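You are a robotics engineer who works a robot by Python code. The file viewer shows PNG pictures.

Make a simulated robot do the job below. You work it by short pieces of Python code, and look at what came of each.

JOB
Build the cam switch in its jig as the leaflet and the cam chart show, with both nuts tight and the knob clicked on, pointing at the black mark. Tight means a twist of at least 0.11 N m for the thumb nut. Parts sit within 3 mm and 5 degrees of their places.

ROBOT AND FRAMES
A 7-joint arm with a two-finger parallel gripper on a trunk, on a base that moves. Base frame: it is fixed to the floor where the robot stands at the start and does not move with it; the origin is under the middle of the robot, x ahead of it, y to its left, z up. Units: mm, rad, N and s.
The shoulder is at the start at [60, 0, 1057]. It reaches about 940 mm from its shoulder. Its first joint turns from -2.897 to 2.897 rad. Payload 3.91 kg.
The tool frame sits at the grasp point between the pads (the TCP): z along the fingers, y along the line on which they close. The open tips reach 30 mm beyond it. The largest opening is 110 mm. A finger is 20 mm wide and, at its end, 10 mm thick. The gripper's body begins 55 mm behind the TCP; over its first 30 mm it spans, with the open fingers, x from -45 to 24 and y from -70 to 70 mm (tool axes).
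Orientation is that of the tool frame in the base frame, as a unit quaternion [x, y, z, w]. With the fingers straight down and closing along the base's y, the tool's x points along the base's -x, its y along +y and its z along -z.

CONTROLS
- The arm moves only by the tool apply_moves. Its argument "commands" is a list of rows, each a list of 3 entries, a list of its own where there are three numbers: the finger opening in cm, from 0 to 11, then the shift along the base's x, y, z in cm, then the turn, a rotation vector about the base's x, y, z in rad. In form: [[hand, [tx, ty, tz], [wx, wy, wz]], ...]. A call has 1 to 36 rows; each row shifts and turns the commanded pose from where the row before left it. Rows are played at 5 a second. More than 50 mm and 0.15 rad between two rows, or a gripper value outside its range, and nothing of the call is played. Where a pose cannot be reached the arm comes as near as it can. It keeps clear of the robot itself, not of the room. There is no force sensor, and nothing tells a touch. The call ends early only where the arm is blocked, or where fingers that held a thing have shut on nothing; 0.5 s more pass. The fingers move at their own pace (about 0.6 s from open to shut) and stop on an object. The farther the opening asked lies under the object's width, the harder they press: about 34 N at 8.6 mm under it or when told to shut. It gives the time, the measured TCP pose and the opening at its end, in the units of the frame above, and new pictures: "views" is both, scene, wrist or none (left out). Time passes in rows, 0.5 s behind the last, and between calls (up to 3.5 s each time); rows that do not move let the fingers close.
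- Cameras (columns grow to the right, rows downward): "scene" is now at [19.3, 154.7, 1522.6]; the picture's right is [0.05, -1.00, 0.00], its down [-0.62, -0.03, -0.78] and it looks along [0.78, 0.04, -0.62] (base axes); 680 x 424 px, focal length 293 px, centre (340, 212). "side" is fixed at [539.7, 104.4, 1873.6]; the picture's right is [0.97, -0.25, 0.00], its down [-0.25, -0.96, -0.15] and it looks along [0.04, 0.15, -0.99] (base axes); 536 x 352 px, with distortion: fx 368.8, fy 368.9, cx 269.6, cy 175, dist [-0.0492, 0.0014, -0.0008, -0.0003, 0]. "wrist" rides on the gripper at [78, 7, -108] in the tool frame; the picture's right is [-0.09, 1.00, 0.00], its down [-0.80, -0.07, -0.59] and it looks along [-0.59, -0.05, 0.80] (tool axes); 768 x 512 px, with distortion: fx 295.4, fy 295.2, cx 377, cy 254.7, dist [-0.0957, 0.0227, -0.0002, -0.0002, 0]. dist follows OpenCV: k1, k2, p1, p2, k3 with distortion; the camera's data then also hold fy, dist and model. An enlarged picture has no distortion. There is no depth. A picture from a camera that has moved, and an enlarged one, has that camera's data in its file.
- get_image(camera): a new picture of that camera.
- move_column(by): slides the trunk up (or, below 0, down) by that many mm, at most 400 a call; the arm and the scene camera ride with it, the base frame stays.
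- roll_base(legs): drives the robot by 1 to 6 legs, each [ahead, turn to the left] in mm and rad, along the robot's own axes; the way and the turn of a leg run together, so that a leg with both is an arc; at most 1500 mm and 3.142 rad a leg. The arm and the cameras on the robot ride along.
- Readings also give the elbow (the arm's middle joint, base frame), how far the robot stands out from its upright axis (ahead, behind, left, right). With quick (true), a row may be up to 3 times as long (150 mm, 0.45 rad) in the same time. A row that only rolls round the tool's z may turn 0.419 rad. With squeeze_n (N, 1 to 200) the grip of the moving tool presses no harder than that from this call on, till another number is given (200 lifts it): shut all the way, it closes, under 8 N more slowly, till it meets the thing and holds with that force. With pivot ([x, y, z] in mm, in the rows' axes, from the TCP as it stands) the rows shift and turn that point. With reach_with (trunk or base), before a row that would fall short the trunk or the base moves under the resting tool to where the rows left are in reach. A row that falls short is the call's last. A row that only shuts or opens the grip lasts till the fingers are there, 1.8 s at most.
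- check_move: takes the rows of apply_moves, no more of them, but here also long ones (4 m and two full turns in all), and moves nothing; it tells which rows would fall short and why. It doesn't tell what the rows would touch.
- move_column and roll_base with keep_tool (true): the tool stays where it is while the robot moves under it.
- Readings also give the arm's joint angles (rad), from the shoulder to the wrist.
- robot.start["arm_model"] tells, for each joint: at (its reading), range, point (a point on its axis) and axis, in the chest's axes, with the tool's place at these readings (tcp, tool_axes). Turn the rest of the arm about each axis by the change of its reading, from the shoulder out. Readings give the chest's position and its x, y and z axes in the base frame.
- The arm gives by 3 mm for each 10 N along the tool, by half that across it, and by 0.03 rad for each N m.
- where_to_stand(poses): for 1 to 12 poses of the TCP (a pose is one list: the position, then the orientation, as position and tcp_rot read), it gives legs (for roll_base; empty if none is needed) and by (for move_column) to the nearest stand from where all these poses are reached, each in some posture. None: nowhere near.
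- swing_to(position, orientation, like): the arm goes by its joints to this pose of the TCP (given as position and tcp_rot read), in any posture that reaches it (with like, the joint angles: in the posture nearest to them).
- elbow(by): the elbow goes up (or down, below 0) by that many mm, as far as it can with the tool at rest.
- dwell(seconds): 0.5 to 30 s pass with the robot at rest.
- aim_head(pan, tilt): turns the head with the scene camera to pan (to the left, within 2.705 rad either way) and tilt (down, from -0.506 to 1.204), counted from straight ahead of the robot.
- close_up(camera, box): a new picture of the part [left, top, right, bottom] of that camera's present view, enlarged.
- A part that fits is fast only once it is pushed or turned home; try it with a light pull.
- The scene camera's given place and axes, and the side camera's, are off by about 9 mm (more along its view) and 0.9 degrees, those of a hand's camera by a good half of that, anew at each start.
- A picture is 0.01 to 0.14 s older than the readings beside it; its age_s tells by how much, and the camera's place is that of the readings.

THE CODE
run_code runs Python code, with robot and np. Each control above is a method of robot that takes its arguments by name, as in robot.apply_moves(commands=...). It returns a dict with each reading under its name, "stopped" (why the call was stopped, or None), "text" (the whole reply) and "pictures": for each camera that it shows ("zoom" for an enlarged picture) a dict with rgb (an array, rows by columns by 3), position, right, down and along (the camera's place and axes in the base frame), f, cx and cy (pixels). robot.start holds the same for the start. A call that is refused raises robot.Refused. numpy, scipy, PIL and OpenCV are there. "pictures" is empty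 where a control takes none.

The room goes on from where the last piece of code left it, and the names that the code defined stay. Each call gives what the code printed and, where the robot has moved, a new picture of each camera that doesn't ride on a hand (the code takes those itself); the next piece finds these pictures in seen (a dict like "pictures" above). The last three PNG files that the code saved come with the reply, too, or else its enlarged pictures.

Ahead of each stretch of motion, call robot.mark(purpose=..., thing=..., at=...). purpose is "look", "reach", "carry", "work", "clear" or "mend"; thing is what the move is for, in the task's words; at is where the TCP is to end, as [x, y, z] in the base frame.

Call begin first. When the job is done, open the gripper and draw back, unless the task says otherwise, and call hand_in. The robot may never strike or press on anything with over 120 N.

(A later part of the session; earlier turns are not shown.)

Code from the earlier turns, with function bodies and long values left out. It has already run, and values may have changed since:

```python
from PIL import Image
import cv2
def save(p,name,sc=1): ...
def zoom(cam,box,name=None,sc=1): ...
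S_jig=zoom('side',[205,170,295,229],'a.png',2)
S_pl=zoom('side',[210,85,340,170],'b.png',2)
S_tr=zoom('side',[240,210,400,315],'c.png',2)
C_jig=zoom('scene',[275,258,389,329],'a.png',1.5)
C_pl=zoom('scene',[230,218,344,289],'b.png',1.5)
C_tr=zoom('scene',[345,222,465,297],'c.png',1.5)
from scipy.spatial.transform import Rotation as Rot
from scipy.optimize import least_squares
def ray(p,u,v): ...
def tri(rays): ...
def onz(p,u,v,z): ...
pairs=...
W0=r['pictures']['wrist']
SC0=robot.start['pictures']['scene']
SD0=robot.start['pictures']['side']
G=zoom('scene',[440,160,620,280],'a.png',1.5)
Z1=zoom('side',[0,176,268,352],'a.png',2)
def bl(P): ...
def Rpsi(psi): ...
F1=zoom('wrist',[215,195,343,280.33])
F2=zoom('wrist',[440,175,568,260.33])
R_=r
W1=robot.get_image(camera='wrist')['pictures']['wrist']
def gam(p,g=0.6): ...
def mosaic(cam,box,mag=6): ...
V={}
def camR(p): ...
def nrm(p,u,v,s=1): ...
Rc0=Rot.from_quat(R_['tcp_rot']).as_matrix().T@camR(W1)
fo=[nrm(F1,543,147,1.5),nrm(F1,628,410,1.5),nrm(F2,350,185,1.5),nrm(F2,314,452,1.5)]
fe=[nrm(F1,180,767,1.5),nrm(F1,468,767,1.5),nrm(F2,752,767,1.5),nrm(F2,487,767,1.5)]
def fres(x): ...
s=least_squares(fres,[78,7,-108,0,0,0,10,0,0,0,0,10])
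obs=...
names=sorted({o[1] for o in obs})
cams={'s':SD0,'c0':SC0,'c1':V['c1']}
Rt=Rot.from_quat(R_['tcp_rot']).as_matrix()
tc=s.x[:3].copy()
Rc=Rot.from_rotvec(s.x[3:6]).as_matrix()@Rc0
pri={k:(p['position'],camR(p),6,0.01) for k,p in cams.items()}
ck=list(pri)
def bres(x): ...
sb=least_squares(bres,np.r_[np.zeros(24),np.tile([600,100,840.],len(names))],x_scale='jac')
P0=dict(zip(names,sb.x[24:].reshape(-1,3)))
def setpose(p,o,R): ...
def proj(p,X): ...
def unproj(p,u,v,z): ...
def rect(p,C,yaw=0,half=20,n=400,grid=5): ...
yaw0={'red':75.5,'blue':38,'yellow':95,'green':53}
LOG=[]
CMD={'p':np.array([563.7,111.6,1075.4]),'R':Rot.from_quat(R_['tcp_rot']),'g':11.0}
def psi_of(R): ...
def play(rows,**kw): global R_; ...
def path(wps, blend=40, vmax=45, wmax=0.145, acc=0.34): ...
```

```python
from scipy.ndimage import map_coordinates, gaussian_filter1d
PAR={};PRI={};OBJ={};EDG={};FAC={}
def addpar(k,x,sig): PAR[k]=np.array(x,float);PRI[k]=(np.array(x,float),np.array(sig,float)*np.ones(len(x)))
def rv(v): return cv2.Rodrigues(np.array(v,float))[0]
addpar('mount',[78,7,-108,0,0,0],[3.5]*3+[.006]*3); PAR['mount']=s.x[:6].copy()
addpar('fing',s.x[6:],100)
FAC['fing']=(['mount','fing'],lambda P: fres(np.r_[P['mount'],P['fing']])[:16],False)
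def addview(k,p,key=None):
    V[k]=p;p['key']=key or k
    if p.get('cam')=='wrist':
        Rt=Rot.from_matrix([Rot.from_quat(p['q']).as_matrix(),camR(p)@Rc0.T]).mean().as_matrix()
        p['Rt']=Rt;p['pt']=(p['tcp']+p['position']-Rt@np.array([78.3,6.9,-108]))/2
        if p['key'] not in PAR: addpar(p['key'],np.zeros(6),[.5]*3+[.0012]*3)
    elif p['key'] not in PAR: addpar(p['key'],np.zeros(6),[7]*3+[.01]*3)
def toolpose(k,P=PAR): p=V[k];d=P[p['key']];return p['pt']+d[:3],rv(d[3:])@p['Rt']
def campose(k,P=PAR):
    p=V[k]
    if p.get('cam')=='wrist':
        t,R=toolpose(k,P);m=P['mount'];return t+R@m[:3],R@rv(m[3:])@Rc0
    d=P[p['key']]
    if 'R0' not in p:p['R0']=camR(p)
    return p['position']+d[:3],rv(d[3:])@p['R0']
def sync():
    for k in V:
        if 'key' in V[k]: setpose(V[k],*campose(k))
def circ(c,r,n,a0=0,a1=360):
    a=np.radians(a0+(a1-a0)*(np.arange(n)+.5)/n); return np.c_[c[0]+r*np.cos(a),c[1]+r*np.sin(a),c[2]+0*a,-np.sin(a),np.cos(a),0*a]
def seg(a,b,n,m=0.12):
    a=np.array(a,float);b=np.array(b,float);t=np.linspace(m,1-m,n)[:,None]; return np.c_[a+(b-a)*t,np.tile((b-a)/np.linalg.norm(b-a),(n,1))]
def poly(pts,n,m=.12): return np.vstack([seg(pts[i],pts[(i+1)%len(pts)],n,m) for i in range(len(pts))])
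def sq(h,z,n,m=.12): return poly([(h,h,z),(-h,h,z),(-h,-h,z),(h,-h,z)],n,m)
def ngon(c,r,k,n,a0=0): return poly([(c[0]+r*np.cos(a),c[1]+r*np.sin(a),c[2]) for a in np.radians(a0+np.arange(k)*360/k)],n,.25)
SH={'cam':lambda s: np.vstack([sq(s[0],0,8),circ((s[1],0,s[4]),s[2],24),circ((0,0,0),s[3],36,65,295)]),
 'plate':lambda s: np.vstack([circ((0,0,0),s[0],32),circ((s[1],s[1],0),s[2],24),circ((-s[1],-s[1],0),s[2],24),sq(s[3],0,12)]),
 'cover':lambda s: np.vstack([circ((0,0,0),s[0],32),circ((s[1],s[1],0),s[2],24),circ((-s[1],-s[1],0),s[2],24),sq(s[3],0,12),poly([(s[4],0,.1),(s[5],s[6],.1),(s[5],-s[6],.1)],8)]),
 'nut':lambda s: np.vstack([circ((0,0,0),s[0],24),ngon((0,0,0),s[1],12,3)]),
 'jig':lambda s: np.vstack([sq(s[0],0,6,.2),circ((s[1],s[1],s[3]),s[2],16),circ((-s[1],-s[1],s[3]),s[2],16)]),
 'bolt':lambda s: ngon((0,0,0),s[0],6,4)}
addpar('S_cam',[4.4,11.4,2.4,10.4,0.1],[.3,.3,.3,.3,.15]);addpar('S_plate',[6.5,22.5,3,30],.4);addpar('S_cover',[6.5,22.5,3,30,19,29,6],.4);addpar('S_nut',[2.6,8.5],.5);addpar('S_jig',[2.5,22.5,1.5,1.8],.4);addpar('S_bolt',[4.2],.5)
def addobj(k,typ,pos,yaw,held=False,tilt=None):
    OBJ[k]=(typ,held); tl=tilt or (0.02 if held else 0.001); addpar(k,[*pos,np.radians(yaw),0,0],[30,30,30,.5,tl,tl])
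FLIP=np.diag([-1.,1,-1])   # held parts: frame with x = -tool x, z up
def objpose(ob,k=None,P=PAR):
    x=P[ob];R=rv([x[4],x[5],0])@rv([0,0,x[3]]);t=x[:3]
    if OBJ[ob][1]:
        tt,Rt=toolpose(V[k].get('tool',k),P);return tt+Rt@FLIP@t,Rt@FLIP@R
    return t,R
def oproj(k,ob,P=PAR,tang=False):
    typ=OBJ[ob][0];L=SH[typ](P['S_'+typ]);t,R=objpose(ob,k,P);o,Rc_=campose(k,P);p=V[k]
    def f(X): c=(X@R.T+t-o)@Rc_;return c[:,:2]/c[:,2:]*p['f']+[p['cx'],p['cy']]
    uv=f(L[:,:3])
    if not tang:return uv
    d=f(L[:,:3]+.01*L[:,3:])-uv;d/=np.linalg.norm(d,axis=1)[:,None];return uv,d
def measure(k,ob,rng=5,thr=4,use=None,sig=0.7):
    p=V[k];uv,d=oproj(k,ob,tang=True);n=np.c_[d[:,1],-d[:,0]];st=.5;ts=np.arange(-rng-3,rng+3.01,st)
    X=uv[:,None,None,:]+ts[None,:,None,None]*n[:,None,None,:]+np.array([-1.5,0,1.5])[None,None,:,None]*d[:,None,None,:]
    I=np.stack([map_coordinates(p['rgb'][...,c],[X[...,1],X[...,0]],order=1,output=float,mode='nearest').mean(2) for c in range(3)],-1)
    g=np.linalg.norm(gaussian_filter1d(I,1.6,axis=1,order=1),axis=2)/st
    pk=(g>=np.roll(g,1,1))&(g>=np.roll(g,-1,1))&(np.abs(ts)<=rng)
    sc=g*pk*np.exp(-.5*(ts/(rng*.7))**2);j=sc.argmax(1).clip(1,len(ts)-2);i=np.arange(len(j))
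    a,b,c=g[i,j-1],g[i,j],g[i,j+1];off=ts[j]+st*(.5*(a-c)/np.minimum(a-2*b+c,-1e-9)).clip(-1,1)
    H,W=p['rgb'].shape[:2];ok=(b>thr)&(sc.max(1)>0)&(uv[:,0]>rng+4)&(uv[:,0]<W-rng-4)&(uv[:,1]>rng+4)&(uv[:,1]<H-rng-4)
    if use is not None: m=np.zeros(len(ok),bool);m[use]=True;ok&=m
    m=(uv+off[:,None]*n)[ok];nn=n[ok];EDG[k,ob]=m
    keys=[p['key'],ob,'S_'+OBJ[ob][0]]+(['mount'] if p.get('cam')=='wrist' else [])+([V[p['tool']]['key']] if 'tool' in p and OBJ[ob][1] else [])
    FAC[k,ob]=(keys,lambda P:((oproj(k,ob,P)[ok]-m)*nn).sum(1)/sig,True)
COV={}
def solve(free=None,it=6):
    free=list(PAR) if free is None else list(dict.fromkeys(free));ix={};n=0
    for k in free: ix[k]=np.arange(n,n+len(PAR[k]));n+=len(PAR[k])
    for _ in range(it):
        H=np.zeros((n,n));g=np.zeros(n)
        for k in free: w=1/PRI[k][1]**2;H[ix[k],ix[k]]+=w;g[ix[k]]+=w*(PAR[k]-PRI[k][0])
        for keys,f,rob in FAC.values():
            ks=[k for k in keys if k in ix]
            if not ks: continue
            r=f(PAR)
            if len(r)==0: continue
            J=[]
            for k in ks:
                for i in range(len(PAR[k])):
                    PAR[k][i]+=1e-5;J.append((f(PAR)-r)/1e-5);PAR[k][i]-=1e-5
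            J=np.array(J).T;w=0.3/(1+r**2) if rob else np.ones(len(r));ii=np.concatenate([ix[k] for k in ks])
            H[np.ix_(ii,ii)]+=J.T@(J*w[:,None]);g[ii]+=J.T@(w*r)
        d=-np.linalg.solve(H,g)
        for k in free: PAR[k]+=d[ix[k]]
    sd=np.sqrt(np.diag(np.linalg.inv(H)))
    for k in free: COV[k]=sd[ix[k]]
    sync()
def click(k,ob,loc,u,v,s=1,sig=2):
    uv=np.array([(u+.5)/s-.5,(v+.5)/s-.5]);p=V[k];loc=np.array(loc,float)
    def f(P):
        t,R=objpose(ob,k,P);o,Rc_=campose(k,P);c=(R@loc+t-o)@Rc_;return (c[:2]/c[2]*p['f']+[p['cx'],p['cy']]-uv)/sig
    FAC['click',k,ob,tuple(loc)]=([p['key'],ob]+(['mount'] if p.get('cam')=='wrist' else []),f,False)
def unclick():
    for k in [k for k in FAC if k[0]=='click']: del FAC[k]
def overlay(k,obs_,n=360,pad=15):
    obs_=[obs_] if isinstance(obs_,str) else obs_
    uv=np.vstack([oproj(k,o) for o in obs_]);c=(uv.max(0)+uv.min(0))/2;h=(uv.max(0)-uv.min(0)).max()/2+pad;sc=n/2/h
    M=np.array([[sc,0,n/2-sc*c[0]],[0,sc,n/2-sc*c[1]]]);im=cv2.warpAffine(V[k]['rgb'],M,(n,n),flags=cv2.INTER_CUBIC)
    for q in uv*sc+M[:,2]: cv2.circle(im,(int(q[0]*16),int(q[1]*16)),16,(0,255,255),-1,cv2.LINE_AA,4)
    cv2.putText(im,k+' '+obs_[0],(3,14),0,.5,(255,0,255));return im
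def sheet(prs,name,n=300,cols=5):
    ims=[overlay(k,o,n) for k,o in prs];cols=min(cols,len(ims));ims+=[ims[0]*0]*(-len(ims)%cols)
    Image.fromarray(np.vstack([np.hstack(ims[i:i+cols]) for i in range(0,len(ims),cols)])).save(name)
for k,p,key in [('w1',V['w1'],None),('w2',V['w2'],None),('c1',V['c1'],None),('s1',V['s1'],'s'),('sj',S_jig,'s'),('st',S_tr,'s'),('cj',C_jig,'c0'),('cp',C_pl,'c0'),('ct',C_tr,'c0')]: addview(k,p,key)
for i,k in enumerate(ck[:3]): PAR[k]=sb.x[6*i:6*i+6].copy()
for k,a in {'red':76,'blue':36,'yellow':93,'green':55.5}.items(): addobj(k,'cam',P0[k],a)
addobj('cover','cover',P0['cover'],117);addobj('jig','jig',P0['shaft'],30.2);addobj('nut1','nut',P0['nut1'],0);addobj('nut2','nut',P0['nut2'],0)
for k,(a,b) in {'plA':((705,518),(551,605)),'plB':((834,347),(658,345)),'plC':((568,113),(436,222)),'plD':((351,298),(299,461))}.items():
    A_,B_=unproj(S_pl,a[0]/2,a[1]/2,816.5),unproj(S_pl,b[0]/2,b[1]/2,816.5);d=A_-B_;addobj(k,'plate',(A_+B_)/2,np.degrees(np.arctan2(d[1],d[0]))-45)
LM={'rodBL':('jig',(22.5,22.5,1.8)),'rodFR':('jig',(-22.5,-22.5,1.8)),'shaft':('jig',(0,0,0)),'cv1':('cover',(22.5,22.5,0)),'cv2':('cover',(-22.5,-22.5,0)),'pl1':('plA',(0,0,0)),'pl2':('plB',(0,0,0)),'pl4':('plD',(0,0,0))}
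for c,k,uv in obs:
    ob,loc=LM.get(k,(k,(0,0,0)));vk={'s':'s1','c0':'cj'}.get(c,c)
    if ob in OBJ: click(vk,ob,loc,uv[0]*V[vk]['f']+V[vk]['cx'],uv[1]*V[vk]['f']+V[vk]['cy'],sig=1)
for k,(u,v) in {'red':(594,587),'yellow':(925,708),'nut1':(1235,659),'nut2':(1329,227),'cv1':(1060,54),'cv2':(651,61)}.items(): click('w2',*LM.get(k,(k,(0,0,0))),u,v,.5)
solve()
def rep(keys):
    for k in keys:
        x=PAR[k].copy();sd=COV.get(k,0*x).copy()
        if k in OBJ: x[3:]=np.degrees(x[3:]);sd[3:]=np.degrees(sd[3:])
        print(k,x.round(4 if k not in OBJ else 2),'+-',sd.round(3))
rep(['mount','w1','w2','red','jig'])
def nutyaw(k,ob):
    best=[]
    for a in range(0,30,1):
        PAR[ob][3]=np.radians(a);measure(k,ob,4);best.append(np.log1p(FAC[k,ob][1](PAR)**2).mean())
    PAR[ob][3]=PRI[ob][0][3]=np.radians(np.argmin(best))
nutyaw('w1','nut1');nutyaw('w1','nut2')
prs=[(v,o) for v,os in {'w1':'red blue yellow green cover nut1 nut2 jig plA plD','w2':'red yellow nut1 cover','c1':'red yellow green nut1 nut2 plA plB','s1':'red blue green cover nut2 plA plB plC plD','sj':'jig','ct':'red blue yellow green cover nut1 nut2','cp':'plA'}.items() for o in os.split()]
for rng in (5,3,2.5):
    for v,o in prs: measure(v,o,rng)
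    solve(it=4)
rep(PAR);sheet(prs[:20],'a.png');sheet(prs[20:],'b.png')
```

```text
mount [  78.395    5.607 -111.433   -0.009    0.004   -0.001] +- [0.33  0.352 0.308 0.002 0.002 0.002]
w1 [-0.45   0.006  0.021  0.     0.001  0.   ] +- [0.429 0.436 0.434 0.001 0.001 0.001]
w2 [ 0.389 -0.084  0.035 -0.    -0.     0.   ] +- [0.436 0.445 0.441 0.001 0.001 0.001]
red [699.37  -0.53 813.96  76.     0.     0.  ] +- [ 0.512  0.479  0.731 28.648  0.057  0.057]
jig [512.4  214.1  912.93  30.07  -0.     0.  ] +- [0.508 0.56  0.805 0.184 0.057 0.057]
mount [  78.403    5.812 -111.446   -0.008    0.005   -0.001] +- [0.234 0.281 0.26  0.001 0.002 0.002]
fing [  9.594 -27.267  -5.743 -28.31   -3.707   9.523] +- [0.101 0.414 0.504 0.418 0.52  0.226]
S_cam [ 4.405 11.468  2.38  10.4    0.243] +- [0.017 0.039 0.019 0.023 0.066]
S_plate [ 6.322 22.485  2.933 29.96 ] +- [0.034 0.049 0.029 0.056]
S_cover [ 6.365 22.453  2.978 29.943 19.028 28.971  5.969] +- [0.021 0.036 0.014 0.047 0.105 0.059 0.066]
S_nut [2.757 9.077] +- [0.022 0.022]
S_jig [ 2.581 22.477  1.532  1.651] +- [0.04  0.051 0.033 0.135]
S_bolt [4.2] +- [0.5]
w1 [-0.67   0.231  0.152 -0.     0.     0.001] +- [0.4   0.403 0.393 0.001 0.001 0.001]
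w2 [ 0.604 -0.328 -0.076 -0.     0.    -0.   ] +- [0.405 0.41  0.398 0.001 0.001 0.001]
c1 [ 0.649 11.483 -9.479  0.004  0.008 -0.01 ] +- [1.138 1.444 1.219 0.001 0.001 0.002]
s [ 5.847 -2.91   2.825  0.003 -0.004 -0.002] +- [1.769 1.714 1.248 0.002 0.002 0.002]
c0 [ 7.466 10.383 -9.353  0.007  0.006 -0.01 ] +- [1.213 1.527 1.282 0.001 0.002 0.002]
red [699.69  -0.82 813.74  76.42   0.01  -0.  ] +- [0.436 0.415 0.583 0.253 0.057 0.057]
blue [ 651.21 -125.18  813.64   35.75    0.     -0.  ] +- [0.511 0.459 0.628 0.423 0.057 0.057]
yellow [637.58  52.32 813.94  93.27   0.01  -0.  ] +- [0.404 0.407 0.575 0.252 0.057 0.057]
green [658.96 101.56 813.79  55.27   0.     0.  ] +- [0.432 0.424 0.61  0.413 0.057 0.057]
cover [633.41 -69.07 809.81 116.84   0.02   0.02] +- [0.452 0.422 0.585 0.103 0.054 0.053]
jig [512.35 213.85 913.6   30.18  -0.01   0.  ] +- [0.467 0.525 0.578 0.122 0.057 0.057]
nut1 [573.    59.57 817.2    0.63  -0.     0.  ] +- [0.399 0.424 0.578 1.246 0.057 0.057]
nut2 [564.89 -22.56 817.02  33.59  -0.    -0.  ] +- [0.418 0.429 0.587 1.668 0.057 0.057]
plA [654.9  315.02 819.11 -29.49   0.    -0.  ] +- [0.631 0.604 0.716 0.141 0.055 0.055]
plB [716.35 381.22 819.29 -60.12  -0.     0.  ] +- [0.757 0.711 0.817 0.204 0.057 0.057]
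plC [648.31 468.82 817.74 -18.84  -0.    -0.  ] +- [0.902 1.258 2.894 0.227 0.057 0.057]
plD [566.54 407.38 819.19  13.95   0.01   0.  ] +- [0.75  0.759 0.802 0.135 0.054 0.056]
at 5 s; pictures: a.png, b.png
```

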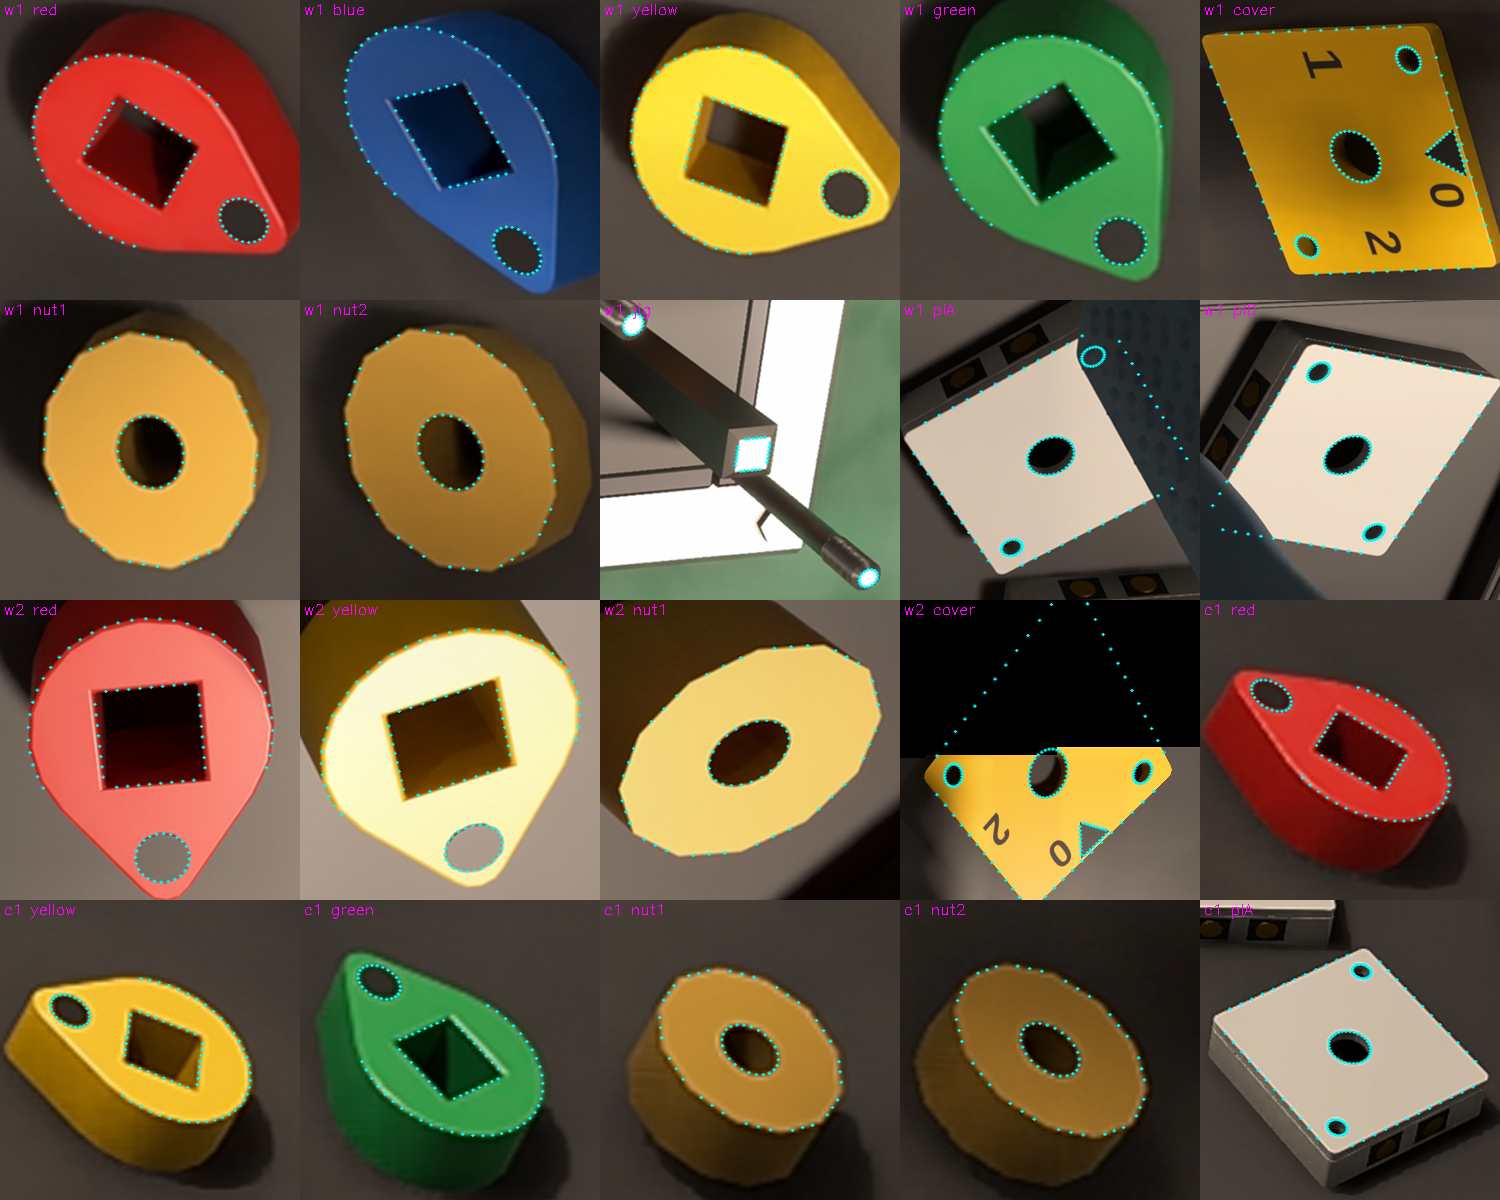

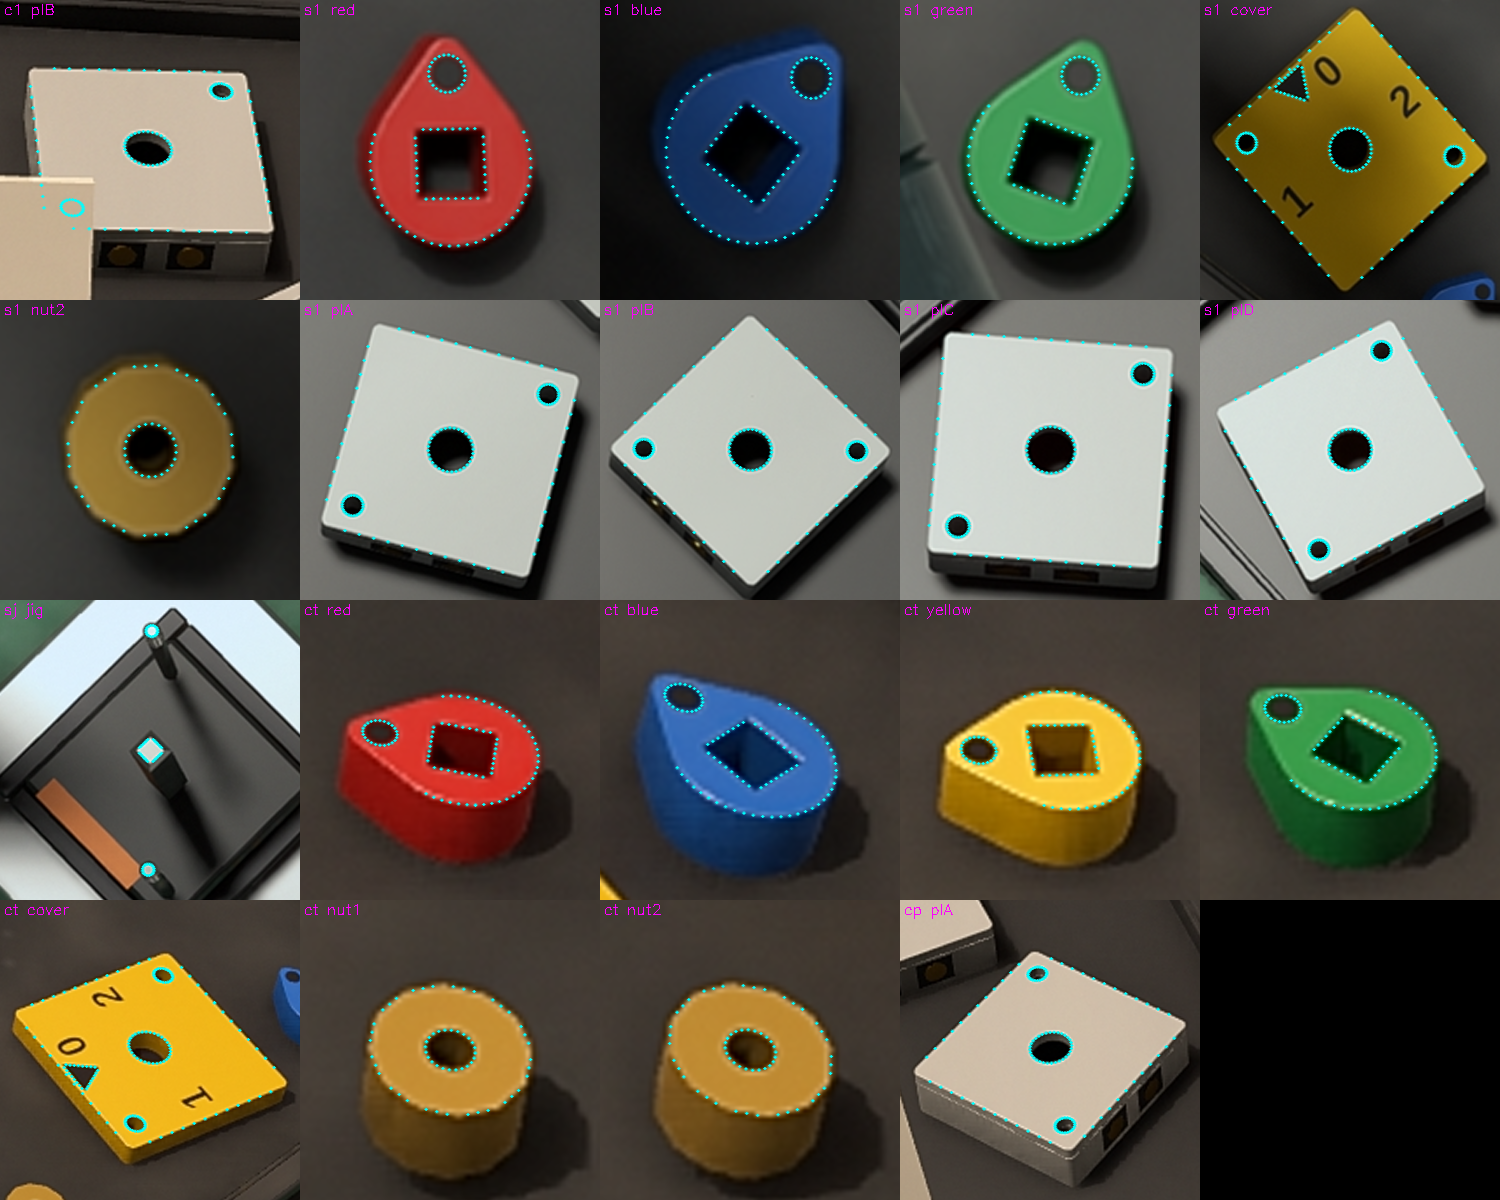

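```python
unclick()
def vrect(p,C,yaw=None,half=20,n=400,grid=5,hz=None):
    # vertical plane through C
    C=np.array(C,float)
    if yaw is None: d=C-p['o'];yaw=np.degrees(np.arctan2(d[1],d[0]))-90
    g=(np.arange(n)-(n-1)/2)*2*half/n; U,Wv=np.meshgrid(g,-g);a=np.radians(yaw)
    X=np.stack([C[0]+U*np.cos(a),C[1]+U*np.sin(a),C[2]+Wv],-1).reshape(-1,3)
    uv=proj(p,X).reshape(n,n,2).astype(np.float32); im=cv2.remap(p['rgb'],uv[...,0],uv[...,1],cv2.INTER_CUBIC)
    im=(255*(im/255.)**.7).astype(np.uint8)
    if grid:
        ov=im.copy()
        for t in np.arange(-int(half/grid),int(half/grid)+1)*grid:
            k=int(round(t*n/2/half+(n-1)/2)); col=(255,255,255) if t else (0,255,255)
            cv2.line(ov,(k,0),(k,n),col,1);cv2.line(ov,(0,k),(n,k),col,1)
        im=cv2.addWeighted(im,.75,ov,.25,0)
    return im
def near(p,ob,r): C=PAR[ob][:3].copy();d=(p['o']-C)[:2];C[:2]+=d/np.linalg.norm(d)*r;return C
def loc(ob,x,k=None): t,R=objpose(ob,k);return t+R@np.array(x,float)
ims=[vrect(V['ct'],near(V['ct'],'green',10.5)),vrect(V['ct'],near(V['ct'],'nut1',9)),vrect(V['ct'],loc('cover',(0,30,0)),117+180),
vrect(V['cp'],loc('plA',(-30,0,0)),-29.5-90),vrect(V['cj'],loc('jig',(-4,0,-90)),-60),vrect(V['c1'],loc('jig',(-4,0,-90)),-60)]
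Image.fromarray(np.vstack([np.hstack(ims[:3]),np.hstack(ims[3:])])).save('a.png')
def ray2(p,u,v,s=1):
    d=p['R']@np.r_[nrm(p,u,v,s),1];return p['o'],d/np.linalg.norm(d)
for a,b,c in [((366,331),(465,414),(1121,176)),((346,352),(475,429),(1123,153))]:
    print(tri([ray2(V['sj'],*a,2),ray2(V['cj'],*b,1.5),ray2(V['w1'],*c,.5)]))
addview('sL',zoom('side',[175,125,264.3,183.7],'b.png',2),'s');addview('cH',zoom('scene',[480,230,593.3,300.7],'c.png',1.5),'c1');sync()
```

```text
(array([480.136, 223.07 , 828.208]), [0.1, 0.14, 0.05])
(array([474.283, 219.226, 829.028]), [0.17, 0.35, 0.52])
at 5 s; pictures: a.png, b.png, c.png
```

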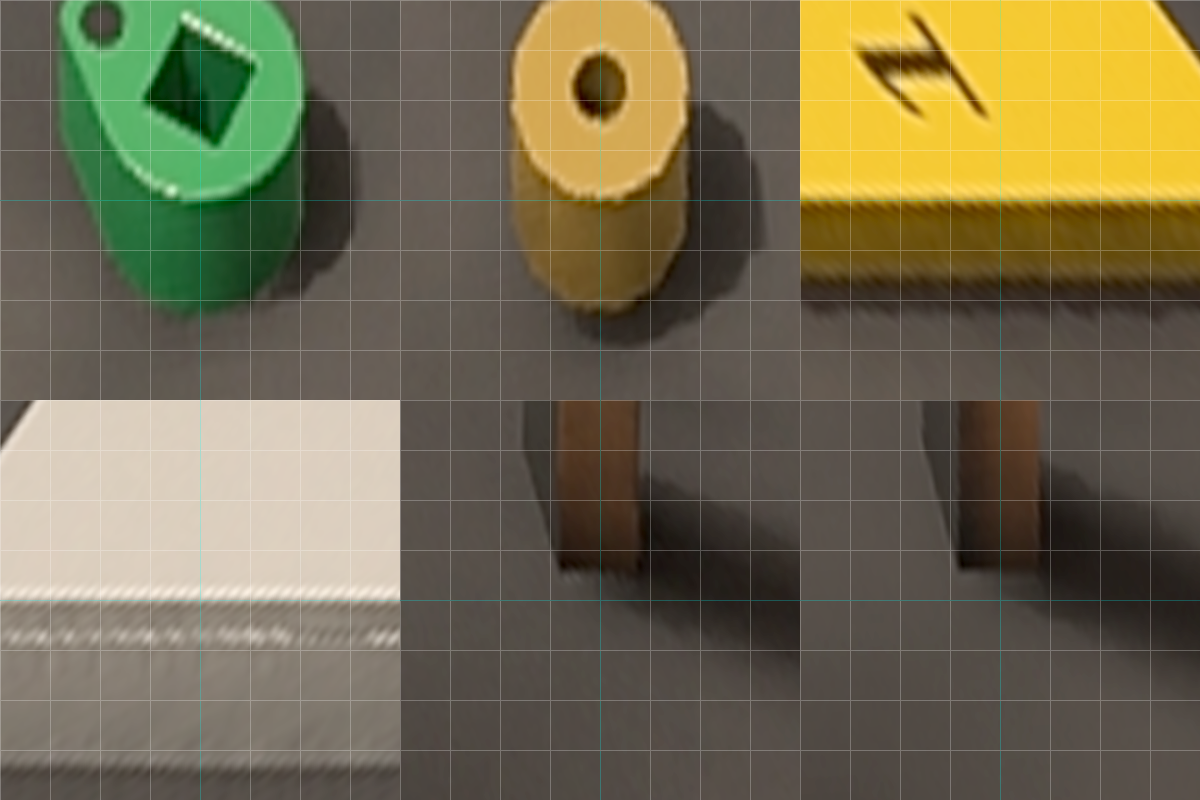

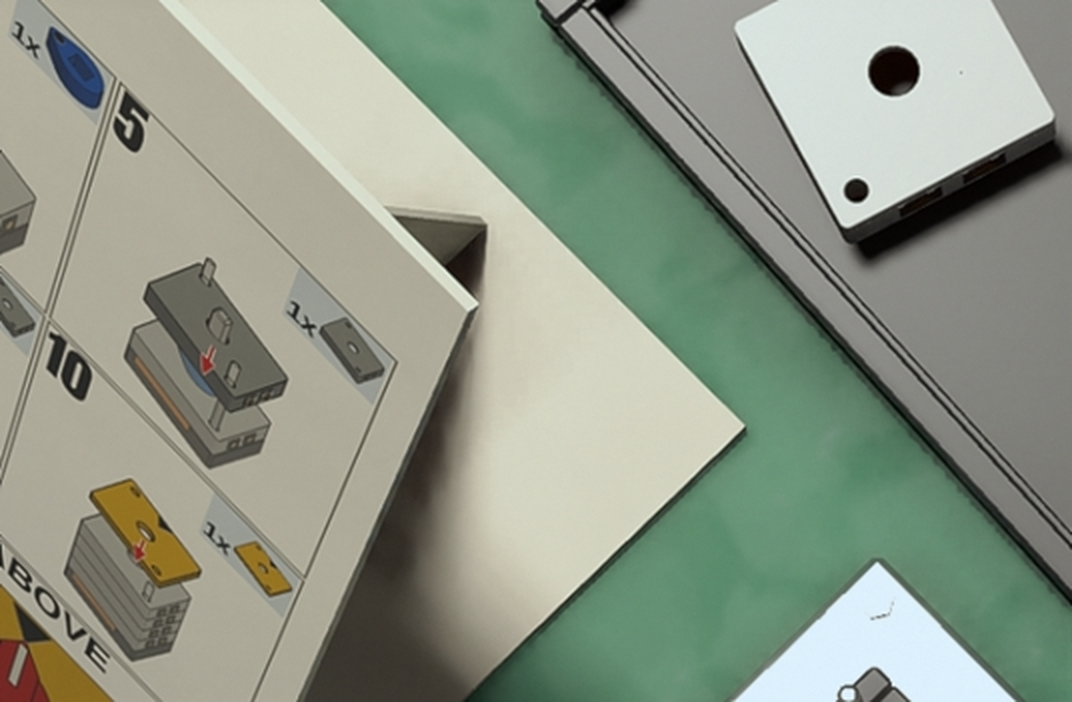

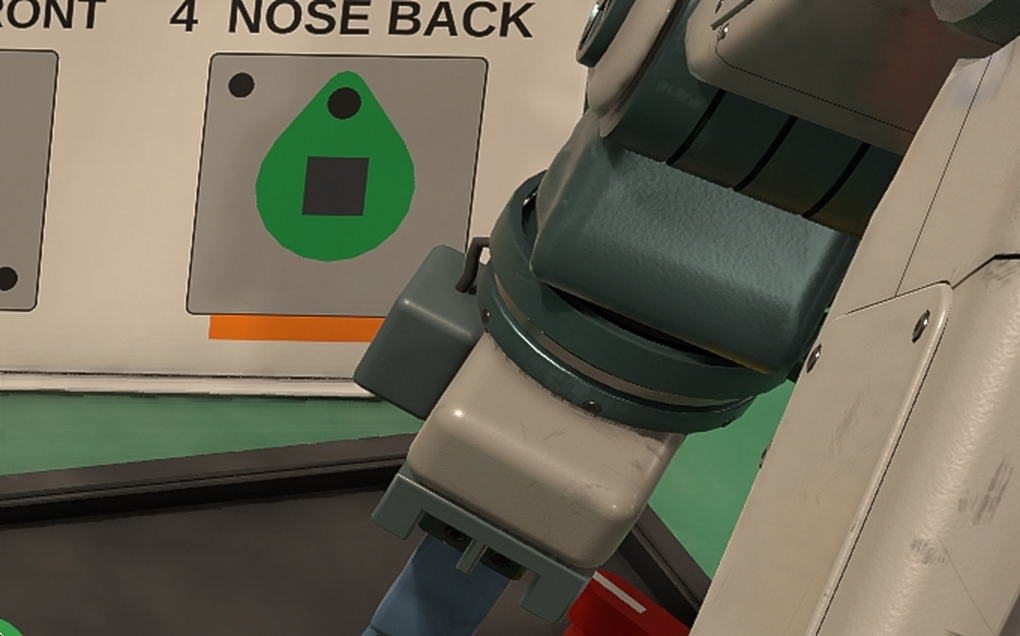

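```python
J0=PAR['jig'][:2].copy()
LF,e=tri([ray2(V['sL'],469,313,2),ray2(V['c1'],266,99)]);print(LF,e,bl(LF))
LB=unproj(Z1,771/2,114/2,800);print(LB,bl(LB))
t,R=toolpose('w2');print(t,t-CMD['p'],psi_of(Rot.from_matrix(R)),R[:,2])
tip=t+R@[0,0,30];d=np.r_[PAR['red'][:2],PAR['red'][2]-8]-tip;print(d)
tgt=CMD['p']+d
play(path([(tgt,76.2,3.0)],vmax=20))
def view(k,box=(313,185,441,270),cam='wrist',key=None,tool=None):
    p=mosaic(cam,box);addview(k,p,key)
    if tool:p['tool']=tool
    sync();return p
def fit(k,obs_,rngs=(20,8,4,2.5),free=None):
    for rng in rngs:
        for o in obs_: measure(k,o,rng,sig=max(.7,rng/4))
        solve(free if free is not None else [V[k]['key']],it=5)
def intool(k,ob):
    t,R=objpose(ob,k);tt,Rt=toolpose(k);Q=(Rt@FLIP).T@R
    return (Rt@FLIP).T@(t-tt),np.degrees(np.arctan2(Q[1,0],Q[0,0])),np.degrees([-Q[1,2],Q[0,2]])
view('w3');fit('w3',['red']);rep(['w3']);print(intool('w3','red'),toolpose('w3')[0]-CMD['p']);save(V['w3'],'a.png');sheet([('w3','red')],'b.png',500)
```

```text
[ 472.454  311.289 1063.103] [0.27, 0.27] [ 14.533 104.279]
[344.404 236.242 800.   ] [-133.888  103.829]
[700.551  -0.219 874.187] [-1.449  1.081 -0.813] 76.13352193826483 [-0.004  0.    -1.   ]
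[ -0.731  -0.611 -38.447]
t 6.1 cmd [701.27  -1.91 836.55] 76.2 meas-cmd [ 1.  -0.7 -0.8] [ 0.002  0.005 -0.   ] open 31.7 q [0.595, 0.785, -0.017, 1.721, 0.021, 0.642, -1.433] chest z 1056.4 stopped None
w3 [-0.856  0.23  -0.389 -0.     0.    -0.   ] +- [0.049 0.131 0.242 0.001 0.001 0.001]
(array([  0.501,   1.644, -21.772]), np.float64(0.30272598477405194), array([-0.357, -0.074])) [ 0.032  0.198 -1.05 ]
at 6 s; pictures: scene, side, a.png, b.png
```

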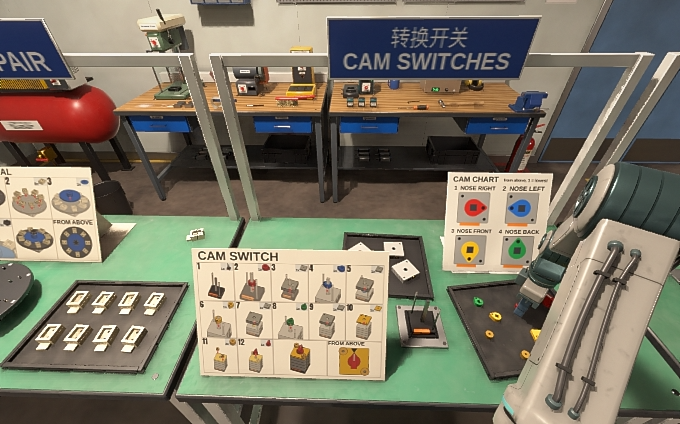

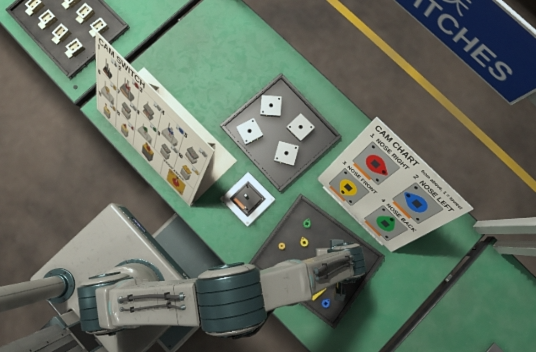

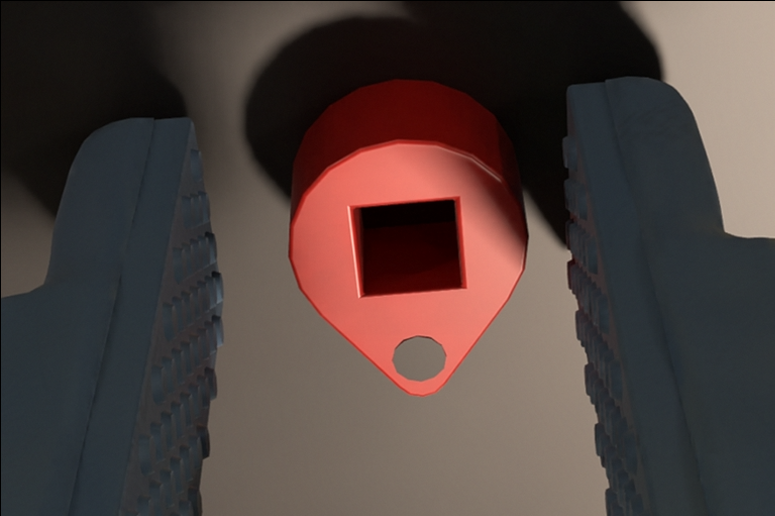

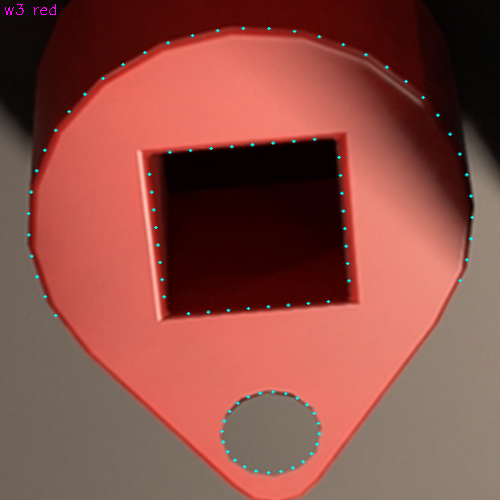

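```python
def tvec(x,y,z=0): a=np.radians(CMD['psi']);return np.array([x*np.cos(a)-y*np.sin(a),x*np.sin(a)+y*np.cos(a),z])
Z3_=[0,0,0]
play([[2.7,tvec(.4,1.5)/10,Z3_],[0,Z3_,Z3_]],squeeze_n=20)
view('w4');addobj('Hred','cam',(0.2,0,-21.8),0,held=True);PRI['Hred'][1][2]=.4
fit('w4',['Hred'],free=['Hred']);rep(['Hred']);save(V['w4'],'a.png');sheet([('w4','Hred')],'b.png',500)
```

```text
t 7.2 cmd [699.91  -1.16 836.55] 76.2 meas-cmd [0.2 0.4 0.2] [0.001 0.001 0.001] open 19.8 q [0.592, 0.778, -0.019, 1.73, 0.019, 0.635, -1.431] chest z 1056.4 stopped None
Hred [ -0.86  -0.15 -21.7    0.87  -0.73   0.15] +- [0.174 0.028 0.304 0.222 0.658 0.348]
at 7 s; pictures: scene, side, a.png, b.png
```

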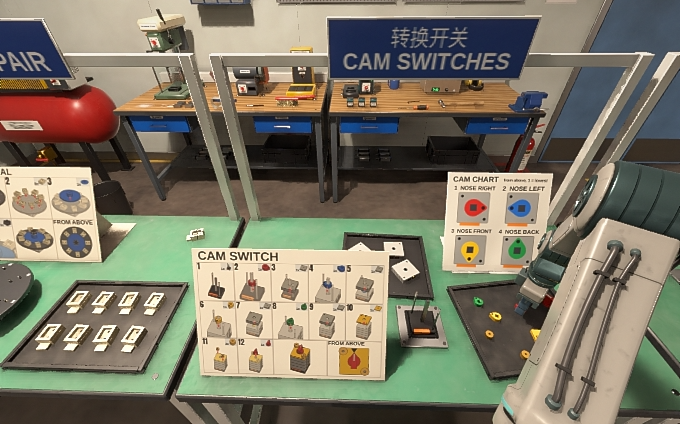

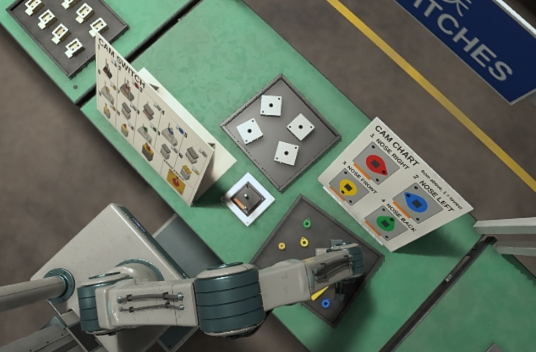

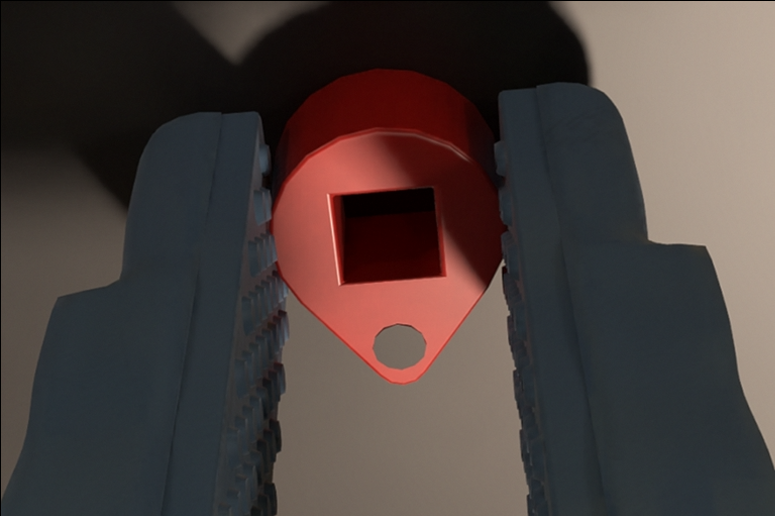

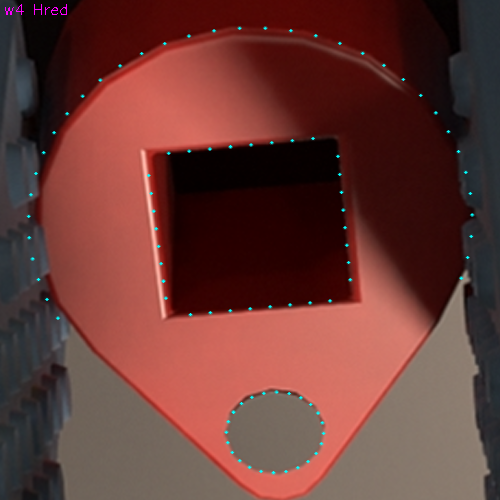

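```python
addview('cG',G,'c0');sync()
t0=np.array([434.6,-136.5,1075.5]);R0=Rpsi(0).as_matrix();t1,R1=toolpose('w1')
def totool(r,t,R): return R.T@(r[0]-t),R.T@r[1]
def drawbox(p,t,R,C,Rb,h,col=(255,255,0),im=None,s=1):
    im=p['rgb'].copy() if im is None else im
    import itertools
    cs=np.array(list(itertools.product([-1,1],repeat=3)));uv=(proj(p,(C+(cs*h)@Rb.T)@R.T+t)+.5)*s-.5
    for i in range(8):
        for j in range(i):
            if np.abs(cs[i]-cs[j]).sum()==2: cv2.line(im,tuple(uv[i].round().astype(int).tolist()),tuple(uv[j].round().astype(int).tolist()),col,1,cv2.LINE_AA)
    return im
view('sH',(300,230,390,319),'side','s')
def up(p,s): return cv2.resize(gam(p,.7)['rgb'],None,fx=s,fy=s,interpolation=cv2.INTER_CUBIC)
for nm,p,t,R,s_ in [('a.png',V['cG'],t0,R0,2),('b.png',V['c1'],t1,R1,2),('c.png',V['sH'],*toolpose('w4'),2)]:
    im=up(p,s_)
    drawbox(p,t,R,np.array([78,7,-108.])-Rc0[:,2]*10,Rc0,np.array([15,12,10]),im=im,s=s_)
    drawbox(p,t,R,np.array([0,0,-80.]),np.eye(3),np.array([24,70,25]),(0,255,255),im=im,s=s_)
    if nm=='b.png': im=im[:600,1400:]
    Image.fromarray(im).save(nm)
```

```text
at 7 s; pictures: a.png, b.png, c.png
```

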